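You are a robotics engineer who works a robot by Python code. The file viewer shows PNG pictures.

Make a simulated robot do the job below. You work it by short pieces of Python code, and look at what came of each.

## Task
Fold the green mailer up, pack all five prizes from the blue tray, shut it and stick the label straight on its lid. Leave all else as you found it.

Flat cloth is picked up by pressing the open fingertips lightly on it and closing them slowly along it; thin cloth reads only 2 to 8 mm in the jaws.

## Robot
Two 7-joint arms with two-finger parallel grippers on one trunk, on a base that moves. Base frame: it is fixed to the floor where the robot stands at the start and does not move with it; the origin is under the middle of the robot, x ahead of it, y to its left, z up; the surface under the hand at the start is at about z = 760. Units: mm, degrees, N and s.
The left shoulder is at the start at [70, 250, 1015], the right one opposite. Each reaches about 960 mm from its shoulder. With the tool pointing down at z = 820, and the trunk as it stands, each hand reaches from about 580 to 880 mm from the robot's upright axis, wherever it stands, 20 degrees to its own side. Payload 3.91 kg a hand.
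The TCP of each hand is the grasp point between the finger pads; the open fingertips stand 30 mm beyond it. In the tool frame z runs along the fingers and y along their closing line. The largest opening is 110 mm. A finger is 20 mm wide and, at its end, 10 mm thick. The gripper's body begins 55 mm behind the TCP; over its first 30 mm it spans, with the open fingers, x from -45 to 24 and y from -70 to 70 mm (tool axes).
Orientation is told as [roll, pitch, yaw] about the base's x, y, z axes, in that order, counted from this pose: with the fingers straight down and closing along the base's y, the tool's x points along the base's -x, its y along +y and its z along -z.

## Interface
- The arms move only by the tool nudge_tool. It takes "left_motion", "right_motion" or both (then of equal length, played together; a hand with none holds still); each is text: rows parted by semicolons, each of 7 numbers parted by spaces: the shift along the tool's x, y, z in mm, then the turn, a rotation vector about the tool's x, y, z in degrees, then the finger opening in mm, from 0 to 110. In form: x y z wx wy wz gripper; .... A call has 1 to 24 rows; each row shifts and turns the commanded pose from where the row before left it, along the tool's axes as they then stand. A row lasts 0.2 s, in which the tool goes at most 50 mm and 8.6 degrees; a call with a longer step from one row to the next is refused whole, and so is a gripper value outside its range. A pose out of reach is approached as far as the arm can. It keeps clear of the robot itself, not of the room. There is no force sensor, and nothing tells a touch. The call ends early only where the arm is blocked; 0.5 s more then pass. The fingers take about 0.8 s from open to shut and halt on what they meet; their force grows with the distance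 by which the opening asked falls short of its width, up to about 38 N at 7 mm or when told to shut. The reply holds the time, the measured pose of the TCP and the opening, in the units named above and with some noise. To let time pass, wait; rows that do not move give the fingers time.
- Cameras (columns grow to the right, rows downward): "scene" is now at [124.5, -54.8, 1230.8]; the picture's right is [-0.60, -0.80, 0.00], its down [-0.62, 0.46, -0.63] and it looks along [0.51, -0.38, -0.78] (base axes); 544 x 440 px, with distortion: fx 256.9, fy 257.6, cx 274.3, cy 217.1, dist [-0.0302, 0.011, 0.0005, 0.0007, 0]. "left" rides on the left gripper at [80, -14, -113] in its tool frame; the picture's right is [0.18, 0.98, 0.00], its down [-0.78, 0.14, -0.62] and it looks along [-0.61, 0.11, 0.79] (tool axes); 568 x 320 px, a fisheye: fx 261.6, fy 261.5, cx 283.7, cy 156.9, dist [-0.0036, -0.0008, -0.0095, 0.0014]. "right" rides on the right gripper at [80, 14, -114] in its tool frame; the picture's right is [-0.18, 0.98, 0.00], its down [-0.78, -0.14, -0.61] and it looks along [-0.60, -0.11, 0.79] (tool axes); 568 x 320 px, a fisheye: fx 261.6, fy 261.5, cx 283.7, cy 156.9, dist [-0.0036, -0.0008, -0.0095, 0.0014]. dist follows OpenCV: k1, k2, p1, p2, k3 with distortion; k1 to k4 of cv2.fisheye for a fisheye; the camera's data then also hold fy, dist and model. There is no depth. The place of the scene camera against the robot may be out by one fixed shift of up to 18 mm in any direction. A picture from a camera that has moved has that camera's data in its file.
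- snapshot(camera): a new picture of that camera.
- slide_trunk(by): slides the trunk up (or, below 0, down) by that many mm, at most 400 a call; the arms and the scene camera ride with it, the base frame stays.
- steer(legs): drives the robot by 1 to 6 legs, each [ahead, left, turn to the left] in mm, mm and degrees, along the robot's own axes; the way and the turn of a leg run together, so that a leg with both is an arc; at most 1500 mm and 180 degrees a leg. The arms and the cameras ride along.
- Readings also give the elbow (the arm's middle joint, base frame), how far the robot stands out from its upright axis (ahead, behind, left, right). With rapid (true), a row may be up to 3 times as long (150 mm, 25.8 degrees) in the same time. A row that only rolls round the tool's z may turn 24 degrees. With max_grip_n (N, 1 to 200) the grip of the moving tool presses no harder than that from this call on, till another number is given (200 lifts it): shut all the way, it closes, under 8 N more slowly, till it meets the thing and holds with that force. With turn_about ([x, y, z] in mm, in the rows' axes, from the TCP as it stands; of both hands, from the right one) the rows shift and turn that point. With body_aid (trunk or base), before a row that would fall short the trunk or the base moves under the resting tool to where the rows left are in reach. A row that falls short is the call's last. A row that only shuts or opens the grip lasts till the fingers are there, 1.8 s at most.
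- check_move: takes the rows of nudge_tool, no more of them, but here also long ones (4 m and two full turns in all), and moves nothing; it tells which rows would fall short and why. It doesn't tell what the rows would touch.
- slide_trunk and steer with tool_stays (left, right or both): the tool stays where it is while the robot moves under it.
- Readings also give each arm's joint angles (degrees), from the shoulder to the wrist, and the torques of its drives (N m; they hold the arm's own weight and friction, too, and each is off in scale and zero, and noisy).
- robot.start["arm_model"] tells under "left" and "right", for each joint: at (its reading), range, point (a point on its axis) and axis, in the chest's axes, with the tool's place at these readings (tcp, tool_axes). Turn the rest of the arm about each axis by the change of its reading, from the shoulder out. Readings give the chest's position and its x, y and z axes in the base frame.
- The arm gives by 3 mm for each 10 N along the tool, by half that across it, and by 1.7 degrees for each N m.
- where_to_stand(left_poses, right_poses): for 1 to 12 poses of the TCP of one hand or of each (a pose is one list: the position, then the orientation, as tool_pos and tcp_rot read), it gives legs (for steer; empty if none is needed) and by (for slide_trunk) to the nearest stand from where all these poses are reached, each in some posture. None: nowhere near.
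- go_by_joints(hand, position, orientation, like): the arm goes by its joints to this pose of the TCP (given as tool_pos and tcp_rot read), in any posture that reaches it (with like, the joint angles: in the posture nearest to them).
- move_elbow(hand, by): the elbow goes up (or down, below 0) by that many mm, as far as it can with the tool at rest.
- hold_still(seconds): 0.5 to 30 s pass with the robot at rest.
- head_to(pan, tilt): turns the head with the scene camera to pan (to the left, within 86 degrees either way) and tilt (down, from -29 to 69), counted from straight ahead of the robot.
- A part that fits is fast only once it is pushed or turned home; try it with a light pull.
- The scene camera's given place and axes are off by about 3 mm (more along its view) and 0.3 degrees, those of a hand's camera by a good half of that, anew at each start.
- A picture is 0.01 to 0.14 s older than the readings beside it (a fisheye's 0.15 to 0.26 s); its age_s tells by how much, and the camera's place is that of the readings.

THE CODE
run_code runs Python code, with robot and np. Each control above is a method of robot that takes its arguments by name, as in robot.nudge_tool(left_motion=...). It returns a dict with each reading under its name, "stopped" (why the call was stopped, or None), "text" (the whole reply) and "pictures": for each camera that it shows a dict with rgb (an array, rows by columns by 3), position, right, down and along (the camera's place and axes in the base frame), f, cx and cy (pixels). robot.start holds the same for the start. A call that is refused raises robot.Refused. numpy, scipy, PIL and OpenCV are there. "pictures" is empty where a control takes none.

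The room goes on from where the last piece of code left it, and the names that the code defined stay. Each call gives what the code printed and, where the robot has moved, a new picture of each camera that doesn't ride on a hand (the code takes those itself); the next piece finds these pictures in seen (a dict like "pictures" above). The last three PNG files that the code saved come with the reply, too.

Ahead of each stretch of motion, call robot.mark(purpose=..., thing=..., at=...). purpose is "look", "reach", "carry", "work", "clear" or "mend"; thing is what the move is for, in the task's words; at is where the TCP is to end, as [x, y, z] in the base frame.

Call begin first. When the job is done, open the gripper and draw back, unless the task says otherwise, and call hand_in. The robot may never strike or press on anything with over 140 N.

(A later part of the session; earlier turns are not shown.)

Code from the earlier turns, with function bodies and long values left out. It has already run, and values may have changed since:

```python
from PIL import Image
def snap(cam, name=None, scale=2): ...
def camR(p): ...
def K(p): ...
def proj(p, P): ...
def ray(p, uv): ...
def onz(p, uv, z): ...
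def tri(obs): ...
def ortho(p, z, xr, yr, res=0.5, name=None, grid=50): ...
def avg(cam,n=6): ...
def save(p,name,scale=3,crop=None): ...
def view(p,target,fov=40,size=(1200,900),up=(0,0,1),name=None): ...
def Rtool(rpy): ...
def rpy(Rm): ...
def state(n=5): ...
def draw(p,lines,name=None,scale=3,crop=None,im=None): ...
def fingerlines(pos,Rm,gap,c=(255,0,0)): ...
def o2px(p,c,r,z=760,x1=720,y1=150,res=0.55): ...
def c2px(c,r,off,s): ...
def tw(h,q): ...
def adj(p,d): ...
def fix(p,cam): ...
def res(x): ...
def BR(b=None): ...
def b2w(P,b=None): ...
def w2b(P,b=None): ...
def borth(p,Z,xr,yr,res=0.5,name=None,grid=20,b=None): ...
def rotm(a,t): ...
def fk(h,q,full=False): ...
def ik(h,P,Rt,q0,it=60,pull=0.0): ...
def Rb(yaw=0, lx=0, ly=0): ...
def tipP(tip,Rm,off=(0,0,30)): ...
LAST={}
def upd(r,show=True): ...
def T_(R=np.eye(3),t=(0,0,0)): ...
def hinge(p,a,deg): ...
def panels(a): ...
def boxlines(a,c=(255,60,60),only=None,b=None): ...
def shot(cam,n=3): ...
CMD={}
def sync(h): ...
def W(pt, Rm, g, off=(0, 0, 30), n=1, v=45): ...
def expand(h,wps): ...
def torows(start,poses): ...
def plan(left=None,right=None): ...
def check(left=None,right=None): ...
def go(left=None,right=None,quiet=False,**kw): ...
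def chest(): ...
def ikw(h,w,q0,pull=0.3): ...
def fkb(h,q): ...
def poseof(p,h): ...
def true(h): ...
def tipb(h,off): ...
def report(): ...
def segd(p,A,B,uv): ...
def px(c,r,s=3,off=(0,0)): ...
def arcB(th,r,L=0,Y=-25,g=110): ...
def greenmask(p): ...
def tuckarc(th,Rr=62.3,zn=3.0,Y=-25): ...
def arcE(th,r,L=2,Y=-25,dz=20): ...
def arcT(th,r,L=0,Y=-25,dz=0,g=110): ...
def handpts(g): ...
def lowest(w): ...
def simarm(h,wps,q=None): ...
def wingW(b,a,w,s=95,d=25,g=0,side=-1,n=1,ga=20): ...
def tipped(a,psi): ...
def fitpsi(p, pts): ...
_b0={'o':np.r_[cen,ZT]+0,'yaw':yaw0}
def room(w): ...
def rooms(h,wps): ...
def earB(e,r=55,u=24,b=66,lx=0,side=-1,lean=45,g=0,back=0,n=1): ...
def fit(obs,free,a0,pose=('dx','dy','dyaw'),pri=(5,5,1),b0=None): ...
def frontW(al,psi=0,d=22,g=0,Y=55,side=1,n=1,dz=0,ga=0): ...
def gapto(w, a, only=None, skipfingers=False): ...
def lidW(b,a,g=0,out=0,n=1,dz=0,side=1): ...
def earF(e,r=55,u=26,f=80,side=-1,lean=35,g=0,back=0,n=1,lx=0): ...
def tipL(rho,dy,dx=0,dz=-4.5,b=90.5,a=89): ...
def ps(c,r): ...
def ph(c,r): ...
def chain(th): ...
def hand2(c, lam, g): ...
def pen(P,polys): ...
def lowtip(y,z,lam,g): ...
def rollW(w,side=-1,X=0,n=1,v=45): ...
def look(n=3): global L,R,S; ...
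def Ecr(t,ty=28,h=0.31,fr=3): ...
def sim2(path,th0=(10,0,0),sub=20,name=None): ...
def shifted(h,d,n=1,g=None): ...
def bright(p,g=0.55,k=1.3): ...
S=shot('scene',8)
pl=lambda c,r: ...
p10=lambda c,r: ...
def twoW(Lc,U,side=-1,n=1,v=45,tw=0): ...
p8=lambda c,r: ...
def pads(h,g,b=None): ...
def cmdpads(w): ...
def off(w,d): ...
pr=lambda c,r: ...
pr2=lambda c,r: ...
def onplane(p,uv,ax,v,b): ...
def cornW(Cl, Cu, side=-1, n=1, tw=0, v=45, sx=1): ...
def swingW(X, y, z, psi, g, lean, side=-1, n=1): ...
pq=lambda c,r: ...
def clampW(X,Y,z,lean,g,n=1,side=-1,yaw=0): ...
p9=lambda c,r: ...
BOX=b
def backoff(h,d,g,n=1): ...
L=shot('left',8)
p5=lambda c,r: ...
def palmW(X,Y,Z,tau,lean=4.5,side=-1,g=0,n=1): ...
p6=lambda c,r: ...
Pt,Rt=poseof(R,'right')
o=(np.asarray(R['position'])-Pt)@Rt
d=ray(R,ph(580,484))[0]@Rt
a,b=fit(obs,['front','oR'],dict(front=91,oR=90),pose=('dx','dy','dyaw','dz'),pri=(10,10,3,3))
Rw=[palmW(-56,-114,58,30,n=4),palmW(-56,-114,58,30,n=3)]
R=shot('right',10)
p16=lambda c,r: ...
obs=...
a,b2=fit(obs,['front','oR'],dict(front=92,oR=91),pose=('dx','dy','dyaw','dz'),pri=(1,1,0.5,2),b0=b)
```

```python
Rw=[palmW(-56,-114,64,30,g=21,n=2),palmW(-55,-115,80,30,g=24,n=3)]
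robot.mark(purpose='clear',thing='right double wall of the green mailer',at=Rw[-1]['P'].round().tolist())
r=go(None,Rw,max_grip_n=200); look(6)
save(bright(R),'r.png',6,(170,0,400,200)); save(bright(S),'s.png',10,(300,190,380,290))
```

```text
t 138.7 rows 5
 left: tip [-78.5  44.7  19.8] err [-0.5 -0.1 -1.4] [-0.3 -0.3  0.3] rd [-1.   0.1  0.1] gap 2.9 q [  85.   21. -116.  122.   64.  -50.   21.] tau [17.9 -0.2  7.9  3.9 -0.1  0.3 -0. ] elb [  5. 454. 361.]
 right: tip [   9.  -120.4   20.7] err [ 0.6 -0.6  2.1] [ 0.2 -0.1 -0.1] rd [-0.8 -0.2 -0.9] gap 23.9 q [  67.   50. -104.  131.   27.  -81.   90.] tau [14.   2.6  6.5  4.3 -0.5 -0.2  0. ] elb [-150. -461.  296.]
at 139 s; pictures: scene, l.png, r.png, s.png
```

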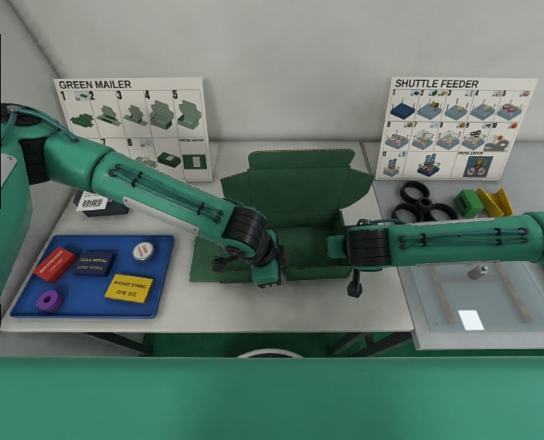

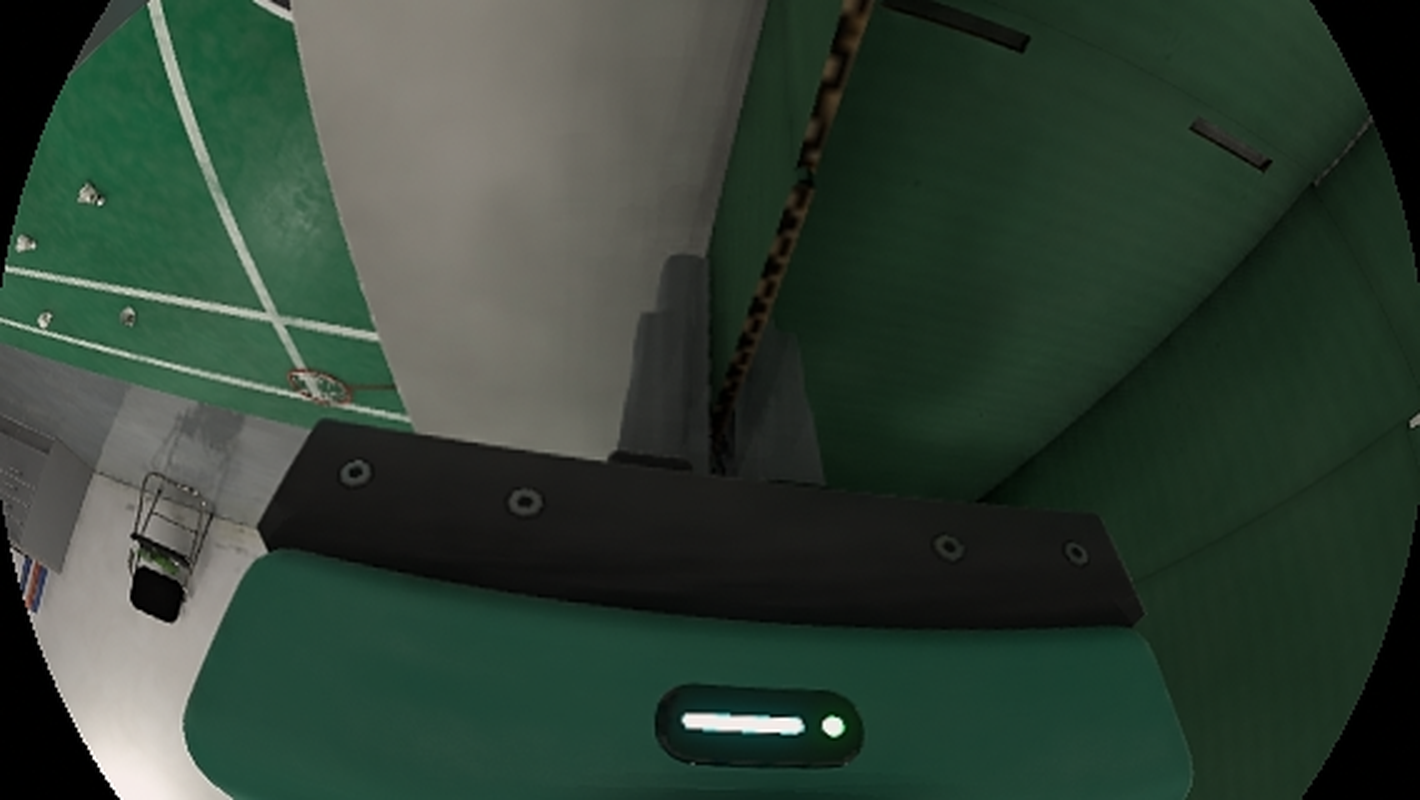

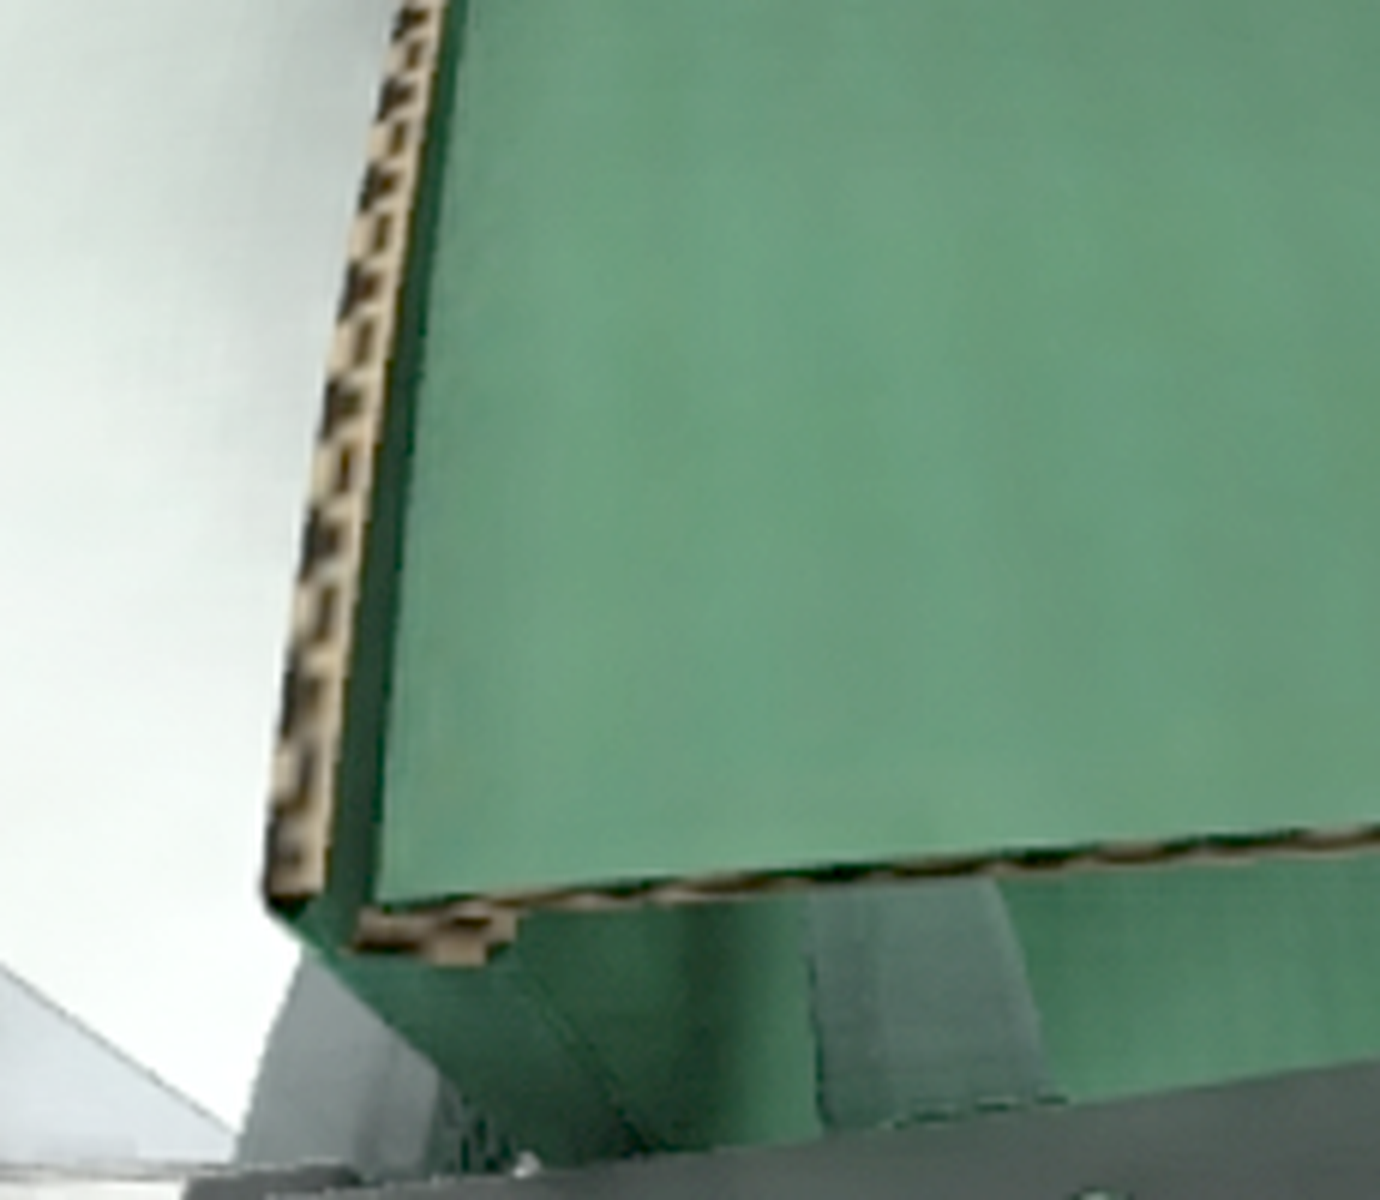

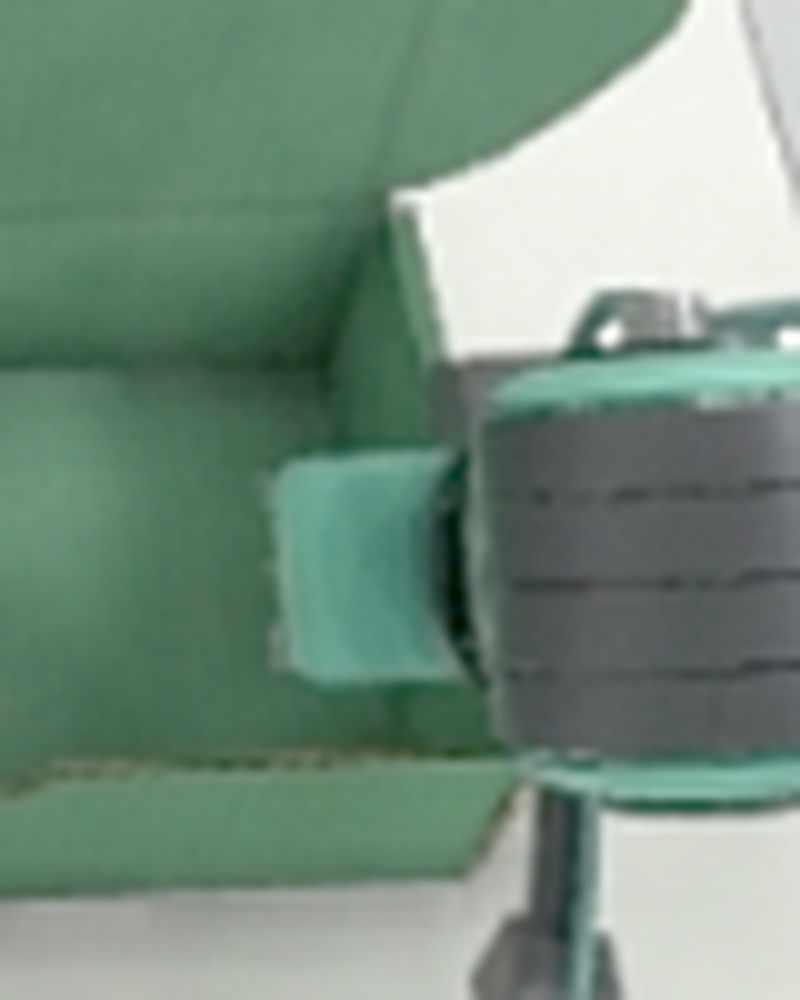

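```python
S=shot('scene',10)
p10b=lambda c,r: px(c,r,10,(300,190))
obs=[(R,'oR',3,p6(295,900)),(R,'front',(1,2),p6(600,893)),(R,'front',(1,2),p6(1300,838)),(S,'base',0,p10b(470,875)),(S,'base',(0,3),p10b(50,893)),(S,'base',(1,2),p10b(250,368)),(S,'base',(1,2),p10b(30,370)),(S,'back',(1,2),p10b(100,215)),(S,'oR',2,p10b(412,205)),
(L,'slot',2,ph(1193,127)),(L,'slot',3,ph(1268,166)),(L,'slot',1,ph(1026,43))]
a,b=fit(obs,['front','oR','back'],dict(front=91,oR=90,back=90),pose=('dx','dy','dyaw'),pri=(10,10,3))
ln=[(b2w(np.array([[-75,-115,0],[75,-115,0]]),b),(255,0,0)),(b2w(np.array([[-75,-109.5,0],[75,-109.5,0]]),b),(255,255,0))]
im=np.hstack([draw(bright(S,0.45,1.5),ln,None,14,(315,200,360,280)),draw(bright(S,0.45,1.5),[],None,14,(315,200,360,280))]); Image.fromarray(im).save('s.png')
for n,uv,X in(('outer top outside',(265,900),-80),('strip a top',(345,955),-76),('strip b top',(487,965),-76),('inner top',(515,940),-76)):
    print(n,onplane(R,p6(*uv),0,X,b).round(1))
print(pads('right',23.9,b))
```

```text
{'front': 97.0, 'oR': 88.0, 'back': 96.0, 'dx': 6.6, 'dy': 4.3, 'dyaw': 3.4} res [-0.6 -4.3 -0.9  0.9 -0.5 -4.2 -2.2 -3.9 -2.4 -0.  -2.3 -3.7  1.5 -1.5  1.9 -0.9 -1.5  3.2]
outer top outside [ -80.  -126.9   74.2]
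strip a top [ -76.  -124.3   75.7]
strip b top [ -76.  -116.9   76.9]
inner top [ -76.  -115.5   75.8]
[array([   2.9, -136.6,   26.6]), array([ -14.4, -136.3,   16.6]), array([   4.4, -112.8,   24.8]), array([ -12.9, -112.5,   14.8])]
at 139 s; pictures: s.png
```

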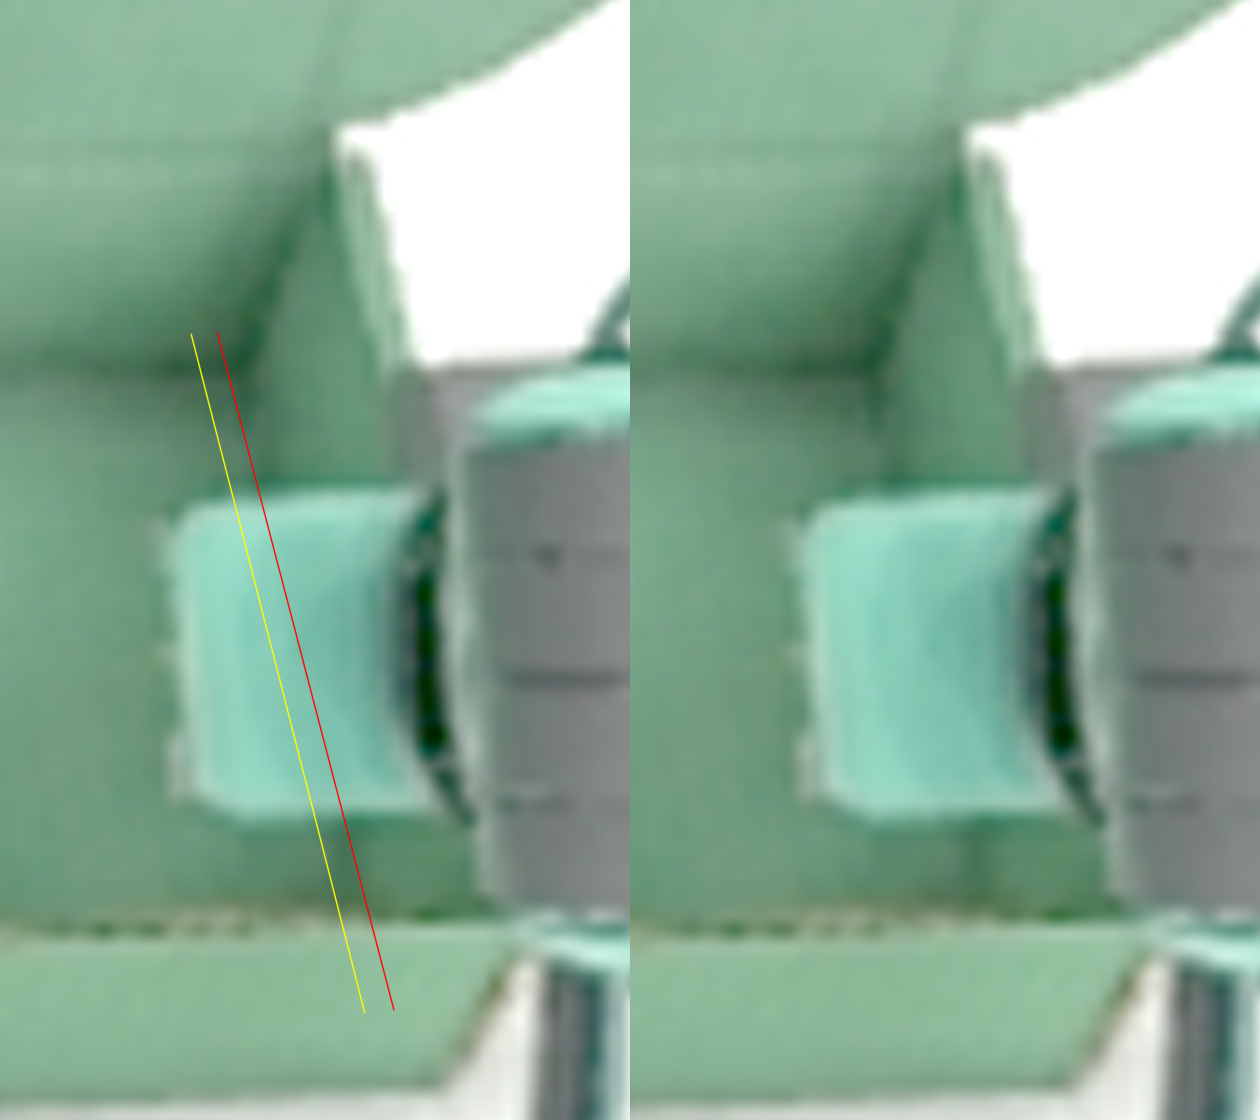

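```python
save(S,'s.png',4,(110,40,470,340)); R=shot('right',6); L=shot('left',6)
oS=[o for o in obs if o[0] is S]
a,b=fit(oS,['oR','back'],dict(front=91,oR=90,back=90),pose=('dx','dy','dyaw'),pri=(10,10,3))
oR3=[(R,'oR',3,p6(295,900)),(R,'front',(1,2),p6(600,893)),(R,'front',(1,2),p6(1300,838)),(R,'oR',(0,3),p6(410,20))]
fit(oR3,[],dict(front=91,oR=89,back=90),pose=('dx','dy','dz'),pri=(10,10,10))
oL3=[(L,'slot',2,ph(1193,127)),(L,'slot',3,ph(1268,166)),(L,'slot',1,ph(1026,43))]
fit(oL3,[],dict(),pose=('dx','dy','dyaw'),pri=(10,10,3))
save(R,'r.png',2.5)
```

```text
{'oR': 91.0, 'back': 89.9, 'dx': 1.0, 'dy': 1.2, 'dyaw': 0.2} res [ 0.   0.5  0.3 -0.7 -0.2  0.  -0.  -0. ]
{'dx': 4.0, 'dy': 2.9, 'dz': 6.4} res [-1.7  1.5  1.4  0.3  2.9]
{'dx': 0.5, 'dy': 4.7, 'dyaw': 0.5} res [ 0.7 -1.   0.   1.2 -0.6  0.1]
at 139 s; pictures: s.png, r.png
```

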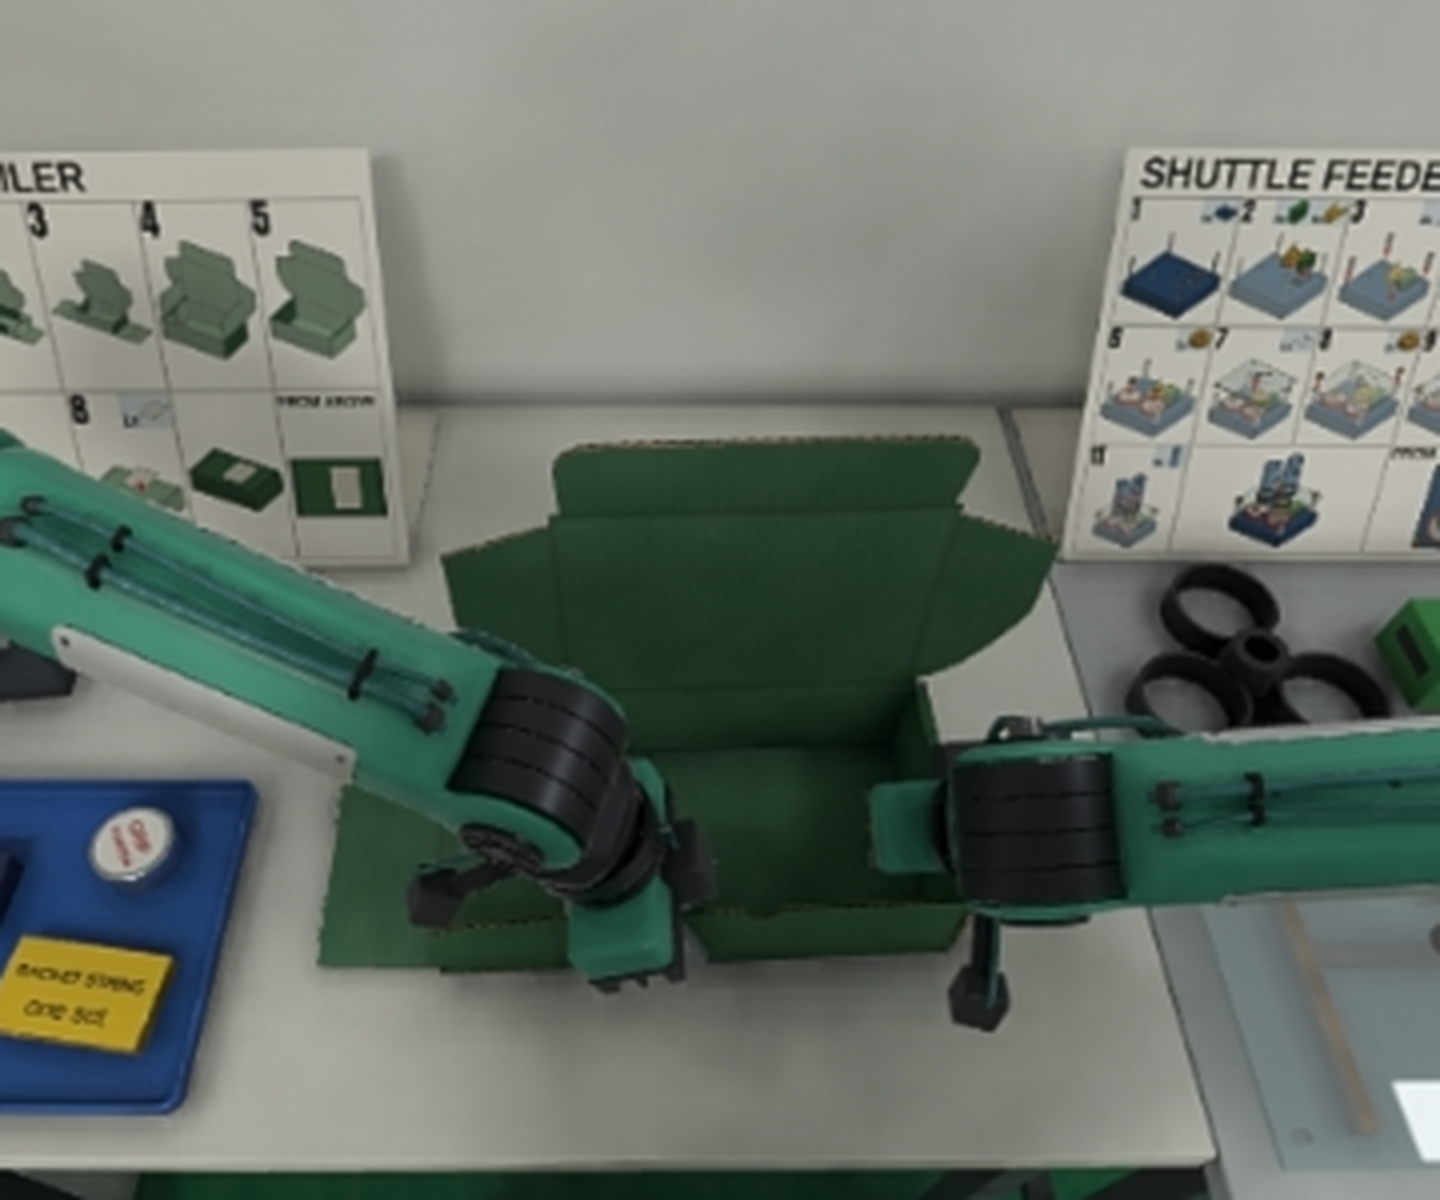

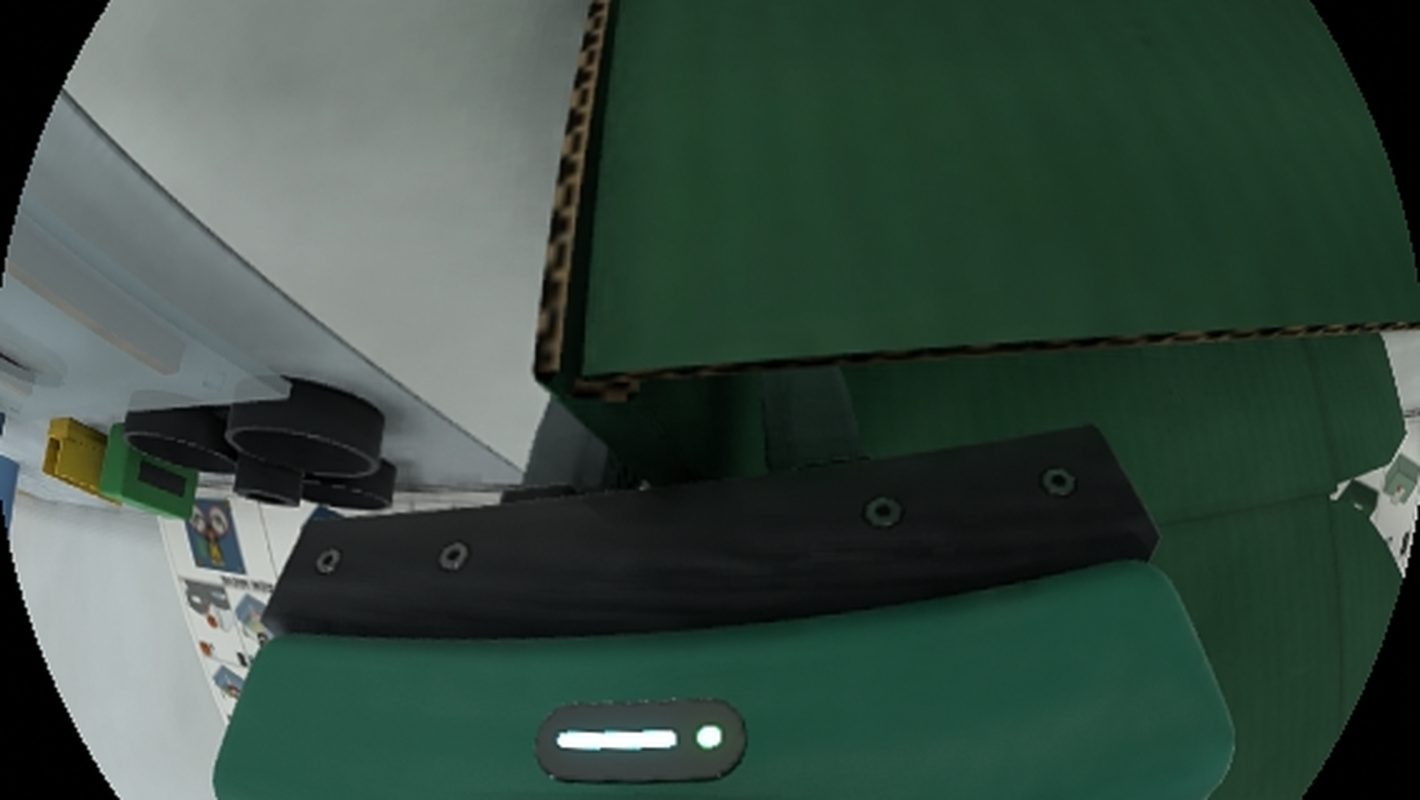

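```python
BOX={'o':b2w([1,2.5,0]),'yaw':BOX['yaw']+0.3}; BOXa=dict(BOX)
print(BOX, w2b(BOX['o'],_b0), BOX['yaw']-_b0['yaw'])
A1=dict(front=91,back=90,lid=0,tuck=18,wR=4,wL=0,oR=90,sR=85,iR=95,eFR=90,eBR=90)
def leftplan():
    F=[(earF(e,r=55,u=28,f=91,side=1,lean=32),e,None) for e in(-8,25,55,85,115,140,163)]
    B=[(earB(e,r=55,u=26,b=90,lx=lx,side=1,lean=ln),163,e) for e,lx,ln in((-8,0,45),(25,0,45),(55,-3,42),(85,-8,38),(115,-14,35),(140,-20,32),(163,-24,32))]
    return F,B
def rollpath(side=1):
    return [(-185,75,54,0),(-136,58,54,0),(-111,60,54,0),(-106,62,54,0),(-72,92,56,12),lowtip(-50,55,62,76),lowtip(-16,50,62,82),lowtip(-3,46,56,82),lowtip(-2.5,44,42,70),lowtip(-2.5,44,28,60),lowtip(-2.5,42,12,52),lowtip(-2,35,0,40),lowtip(-2,22,0,22)]
for dy in(0,-55):
    BOX={'o':b2w([0,dy,0],BOXa),'yaw':BOXa['yaw']}
    F,B=leftplan()
    wps=[W([-85,110,110],Rb(-50,0,25),10)]+[f[0] for f in F]+[W([0,170,110],Rb(0,0,40),0),W([95,215,60],Rb(0,0,45),0)]+[x[0] for x in B]+[W([0,160,110],Rb(0,0,40),0)]+[rollW(w,side=1) for w in rollpath()]
    out=simarm('left',wps)
    print('dy',dy,len(out))
    for o,p in list(zip(out,expand('left',wps)))[::3]: print('  ',w2b(p['P']+p['R']@[0,0,30]).round(0),o[1],o[2],w2b(b2w(o[3]),_b0).round(0),o[4])
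BOX=dict(BOXa)
```

```text
{'o': array([ 428.15, -372.19,  762.84]), 'yaw': np.float64(-1.9600329596532247)} [ -1.46 -55.36   0.33] 1.9834917447959641
dy 0 59
   [-80.  56.  39.] [  86.   25. -114.  124.   67.  -50.   26.] 0.0 [-17. 420. 370.] 35
   [-84.  97.  92.] [  88.   35. -109.  132.   70.  -53.   45.] 0.0 [-49. 485. 384.] 86
   [-89. 127.  85.] [  83.   43. -108.  135.   67.  -51.   62.] 0.0 [-84. 529. 363.] 77
   [-95. 152.  47.] [  75.   49. -107.  134.   62.  -47.   77.] 0.0 [-122.  562.  329.] 40
   [-67. 171.  21.] [  72.   53. -107.  129.   66.  -42.   82.] 0.0 [-142.  577.  320.] 16
   [-23. 104.  20.] [  73.   41. -104.  120.   68.  -43.   85.] 0.0 [-86. 517. 308.] 15
   [-38.  93.  43.] [  74.   41. -103.  123.   67.  -44.   88.] 0.0 [-85. 517. 313.] 37
   [ -0. 170. 110.] [  80.   56. -101.  124.   92.  -40.   64.] 0.0 [-149.  590.  361.] 104
   [ 95. 215.  60.] [ 72.  55. -96. 104. 114. -41.  32.] 0.0 [-151.  585.  328.] 53
   [ 68. 170.  20.] [  70.   50. -100.  106.  106.  -33.   39.] 0.0 [-130.  564.  310.] 13
   [ 26. 104.  20.] [  72.   42. -105.  120.   46.  -40.  101.] 0.0 [-91. 521. 301.] 12
   [40. 90. 42.] [  72.   39. -102.  121.   42.  -45.  105.] 0.0 [-81. 508. 303.] 34
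   [ -0. 160. 110.] [  87.   53. -109.  124.   93.  -36.   65.] 0.0 [-133.  579.  386.] 104
   [ -0. 271.  84.] [  75.   71. -103.  119.  123.  -36.   20.] 0.0 [-244.  643.  362.] 76
   [ -0. 259.  58.] [  70.   69. -102.  116.  129.  -33.   12.] 0.0 [-235.  637.  345.] 50
   [ -0. 212.  77.] [  73.   64. -104.  119.  124.  -28.   21.] 0.0 [-204.  622.  345.] 66
   [ -0. 120.  86.] [  72.   53. -104.  118.  124.  -18.   24.] 0.0 [-145.  579.  321.] 41
   [ 0. 99. 67.] [  95.   38. -126.  119.   85.  -18.   79.] 0.0 [-63. 506. 420.] 37
   [  0. 100.  53.] [  94.   30. -119.  118.   80.  -45.   92.] 0.0 [-30. 452. 420.] 40
   [  0. 105.  35.] [  94.   18. -119.  112.   83.  -63.   96.] 0.0 [ -3. 380. 423.] 35
dy -55 59
   [-80. 100.  39.] [  86.   23. -114.  123.   67.  -51.   26.] 0.0 [-14. 409. 368.] 35
   [-84. 108.  92.] [  86.   28. -107.  129.   69.  -55.   50.] 0.0 [-26. 440. 375.] 86
   [-89. 127.  85.] [  81.   33. -105.  131.   65.  -54.   69.] 0.0 [-47. 474. 348.] 77
   [-95. 152.  47.] [  73.   40. -104.  131.   59.  -51.   85.] 0.0 [-83. 512. 305.] 40
   [-67. 171.  21.] [  69.   44. -103.  127.   61.  -46.   90.] 0.0 [-107.  534.  293.] 16
   [-23. 104.  20.] [  71.   33. -101.  117.   65.  -47.   90.] 0.0 [-61. 470. 286.] 15
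   [-38.  93.  43.] [  71.   33. -100.  120.   64.  -47.   94.] 0.0 [-59. 469. 289.] 37
   [ -0. 170. 110.] [ 77.  48. -97. 123.  84. -42.  74.] 0.0 [-110.  552.  339.] 104
   [ 95. 215.  60.] [ 70.  49. -93. 104. 106. -40.  41.] 0.0 [-123.  557.  309.] 53
   [ 68. 170.  20.] [ 68.  43. -98. 105.  97. -34.  49.] 0.0 [-104.  530.  291.] 13
   [ 26. 104.  20.] [  68.   34. -100.  117.   44.  -46.  103.] 0.0 [-69. 476. 273.] 12
   [40. 90. 42.] [ 69.  31. -98. 117.  41. -51. 107.] 0.0 [-58. 461. 277.] 34
   [ -0. 160. 110.] [  81.   46. -101.  123.   84.  -40.   76.] 0.0 [-97. 543. 355.] 104
   [ -0. 271.  84.] [ 71.  65. -98. 120. 111. -33.  34.] 0.0 [-209.  624.  340.] 76
   [ -0. 259.  58.] [ 66.  63. -98. 117. 116. -29.  26.] 0.0 [-203.  616.  320.] 50
   [  0. 212.  77.] [  70.   57. -100.  119.  110.  -26.   37.] 0.0 [-168.  596.  323.] 66
   [ -0. 120.  86.] [  71.   46. -103.  117.  106.  -16.   45.] 0.0 [-110.  542.  303.] 41
   [ 0. 99. 67.] [  88.   33. -117.  117.   76.  -24.   89.] 0.0 [-41. 471. 386.] 37
   [  0. 100.  53.] [  94.   21. -118.  113.   80.  -45.   96.] 0.0 [ -8. 398. 421.] 40
   [  0. 105.  35.] [  95.   10. -118.  106.   87.  -62.   98.] 0.0 [  9. 322. 428.] 35
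at 139 s; pictures: none, as the robot has not moved
```

```python
def withbase(d,fn):
    c0=LAST['chest position'].copy(); q0={h:LAST[h+'_joint angles'].copy() for h in('left','right')}
    try:
        for s in np.linspace(0.2,1,5):
            LAST['chest position']=c0+s*(BR(_b0)@np.asarray(d,float))
            for h in q0:
                c,A=chest(); LAST[h+'_joint angles']=ik(h,A.T@(CMD[h]['P']-c),A.T@CMD[h]['R'],LAST[h+'_joint angles'],12,0.15)[0]
        return fn()
    finally:
        LAST['chest position']=c0
        for h in q0: LAST[h+'_joint angles']=q0[h]
def leftall():
    F,B=leftplan()
    return [W([-85,110,110],Rb(-50,0,25),10)]+[f[0] for f in F]+[W([0,170,110],Rb(0,0,40),0),W([95,215,60],Rb(0,0,45),0)]+[x[0] for x in B]+[W([0,160,110],Rb(0,0,40),0)]+[rollW(w,side=1) for w in rollpath()]
def summ(h,wps):
    out=simarm(h,wps); E=np.array([w2b(b2w(o[3]),_b0) for o in out]); Q=np.array([o[1] for o in out])
    print('  elbow Y',E[:,1].min().round(),E[:,1].max().round(),'err',max(o[2] for o in out),'q min',Q.min(0),'max',Q.max(0),'step',np.abs(np.diff(Q,axis=0)).max(0))
for dy in(0,-55):
    BOX={'o':b2w([0,dy,0],BOXa),'yaw':BOXa['yaw']}
    for d in((0,0,0),(-120,0,0),(-120,-80,0),(-200,-40,0),(0,-120,0),(-60,-150,0)):
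        print(dy,d); withbase(d,lambda:summ('left',leftall()))
BOX=dict(BOXa)
```

```text
0 (0, 0, 0)
  elbow Y 380.0 652.0 err 0.1 q min [  68.   18. -128.  100.   31.  -64.    6.] max [ 95.  75. -96. 135. 134. -10. 111.] step [13.  7. 14.  7. 27. 10. 28.]
0 (-120, 0, 0)
  elbow Y 358.0 614.0 err 0.0 q min [  67.   15. -121.   75.   47.  -62.    2.] max [ 96.  62. -91. 116. 138. -24. 106.] step [ 8.  6. 11.  9. 26.  9. 29.]
0 (-120, -80, 0)
  elbow Y 353.0 550.0 err 0.0 q min [  61.   27. -122.   73.   50.  -64.   -6.] max [ 97.  67. -83. 119. 142. -21.  98.] step [ 7.  5. 10. 10. 25. 10. 29.]
0 (-200, -40, 0)
  elbow Y 325.0 544.0 err 0.0 q min [  64.   16. -123.   51.   69.  -65.  -17.] max [ 96.  54. -81. 103. 139. -21.  86.] step [ 6.  6.  9. 12. 24. 10. 25.]
0 (0, -120, 0)
  elbow Y 382.0 546.0 err 0.1 q min [  63.   38. -120.   97.   34.  -66.  -11.] max [ 94.  83. -93. 139. 145. -24. 104.] step [ 8.  6.  7.  8. 31.  8. 31.]
0 (-60, -150, 0)
  elbow Y 375.0 506.0 err 0.0 q min [  56.   42. -121.   84.   46.  -72.  -12.] max [ 95.  77. -80. 129. 146. -23.  94.] step [ 9.  5.  9.  9. 29. 10. 30.]
-55 (0, 0, 0)
  elbow Y 322.0 638.0 err 0.0 q min [  65.   10. -119.   99.   31.  -62.   18.] max [ 95.  69. -93. 131. 124. -12. 112.] step [12.  7. 12.  7. 22.  9. 22.]
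-55 (-120, 0, 0)
  elbow Y 304.0 596.0 err 0.0 q min [  70.    7. -122.   74.   47.  -62.    2.] max [ 97.  57. -93. 114. 134. -24. 109.] step [ 7.  6. 10.  8. 23.  8. 27.]
-55 (-120, -80, 0)
  elbow Y 301.0 539.0 err 0.0 q min [  66.   19. -121.   74.   48.  -62.   -5.] max [ 96.  63. -88. 117. 140. -22. 104.] step [ 8.  6. 11.  9. 27. 10. 31.]
-55 (-200, -40, 0)
  elbow Y 273.0 528.0 err 0.0 q min [  66.    9. -123.   50.   67.  -64.  -16.] max [ 95.  51. -84. 101. 137. -21.  92.] step [ 6.  5. 10. 11. 22. 10. 25.]
-55 (0, -120, 0)
  elbow Y 328.0 541.0 err 0.1 q min [  68.   29. -122.   99.   32.  -65.   -5.] max [ 94.  80. -98. 138. 141. -21. 108.] step [10.  6.  9.  8. 28.  9. 31.]
-55 (-60, -150, 0)
  elbow Y 314.0 501.0 err 0.0 q min [  61.   31. -120.   86.   41.  -64.   -7.] max [ 94.  74. -87. 129. 144. -24. 102.] step [ 8.  5. 10.  9. 30.  9. 32.]
at 139 s; pictures: none, as the robot has not moved
```

```python
for uv in((90,193),(25,243),(45,318),(128,316),(320,388),(170,560)):
    print(onz(L,ph(*uv),20)[0].round(0))
print(LAST['robot x, y, heading'])
im=ortho(L,0,(-1100,500),(-1800,100),res=2,name='l.png',grid=200)
```

```text
[-1266. -1060.    20.]
[-1919. -1285.    20.]
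[-2263. -1766.    20.]
[-1522. -1645.    20.]
[ -755. -1897.    20.]
[-6030. -7733.    20.]
[ -25.9 -268.3   -4.4]
at 139 s; pictures: l.png
```

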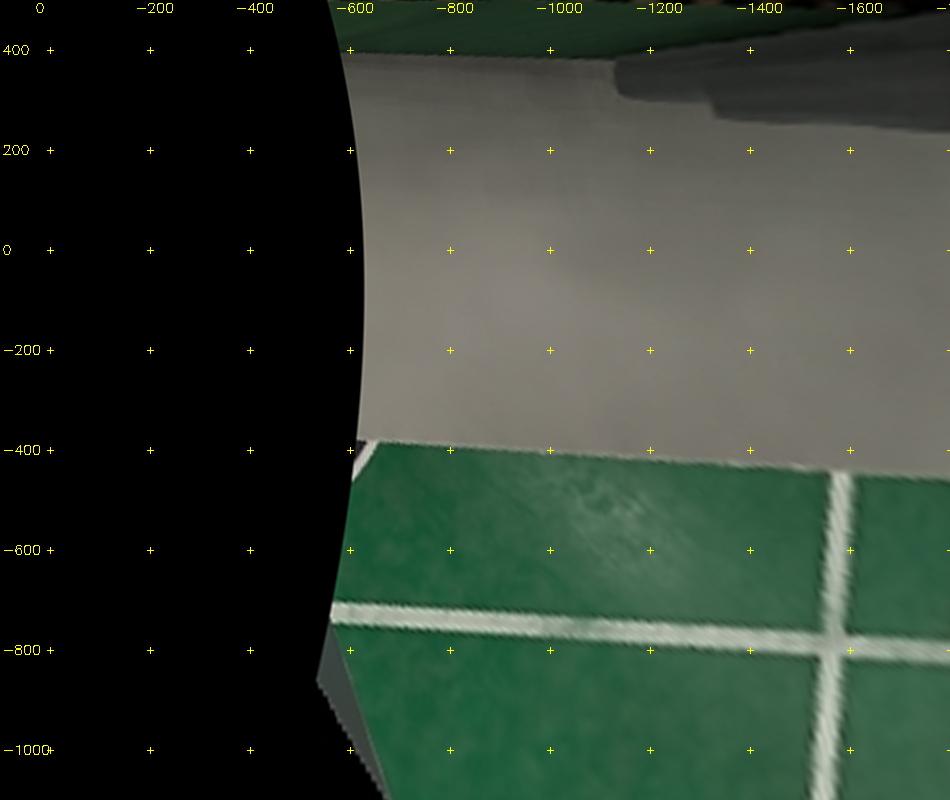

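```python
Sbefore=shot('scene',6)
robot.mark(purpose='reach',thing='left side of the green mailer',at=CMD['left']['P'].round().tolist())
r=robot.steer(legs=[[-60,-130,0]],tool_stays='both'); upd(r); print(r['text'][-420:])
report(); look(5); save(S,'s.png',3)
```

```text
t 142.2 stopped None
  left box [-80.4  53.6  48.9] rot [ -1.5 -20.2 -91.7] gap 2.9 q [  91.   40. -122.  121.   76.  -43.   -5.]
  right box [ -10.4 -117.5   45.8] rot [ -5.2 -29.8   0.2] gap 23.9 q [ 68.  28. -99. 116.  34. -87.  92.]
1, 116.0, 33.8, -86.7, 91.6]
right_joint torques: [18.08, 0.21, 7.9, 4.06, -0.49, -0.15, 0.03]
right_elbow: [282.6, -834.9, 1031.1]
trunk travel left (down, up): [-602.0, 338.0]
robot x, y, heading: [-93.3, -389.8, -4.5]
stands out: [538.0, 290.0, 578.0, 489.0]
chest position: [-88.2, -389.4, 1170.8]
chest axes: [[0.9972, -0.0745, -0.0036], [0.0745, 0.9972, -0.0006], [0.0037, 0.0003, 1.0]]
head pan, tilt: [0.0, 55.0]
 left: tip [-81.6  44.9  19.1] err [-2.7  2.1 -2.1] [-0.3 -0.4 -0.1] rd [-2.5  0.4 -0.5] gap 2.9 q [  91.   40. -122.  121.   76.  -43.   -5.] tau [18.2 -1.3  7.7  3.6  0.2 -0.   0.2] elb [-116.  443.  399.]
 right: tip [   7.5 -120.7   20.8] err [0.8 1.7 2.2] [ 0.1 -0.2 -0.2] rd [-2.1  2.7  1.3] gap 23.9 q [ 68.  28. -99. 116.  34. -87.  92.] tau [18.1  0.2  7.9  4.1 -0.5 -0.2  0. ] elb [-130. -467.  268.]
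at 142 s; pictures: scene, l.png, r.png, s.png
```

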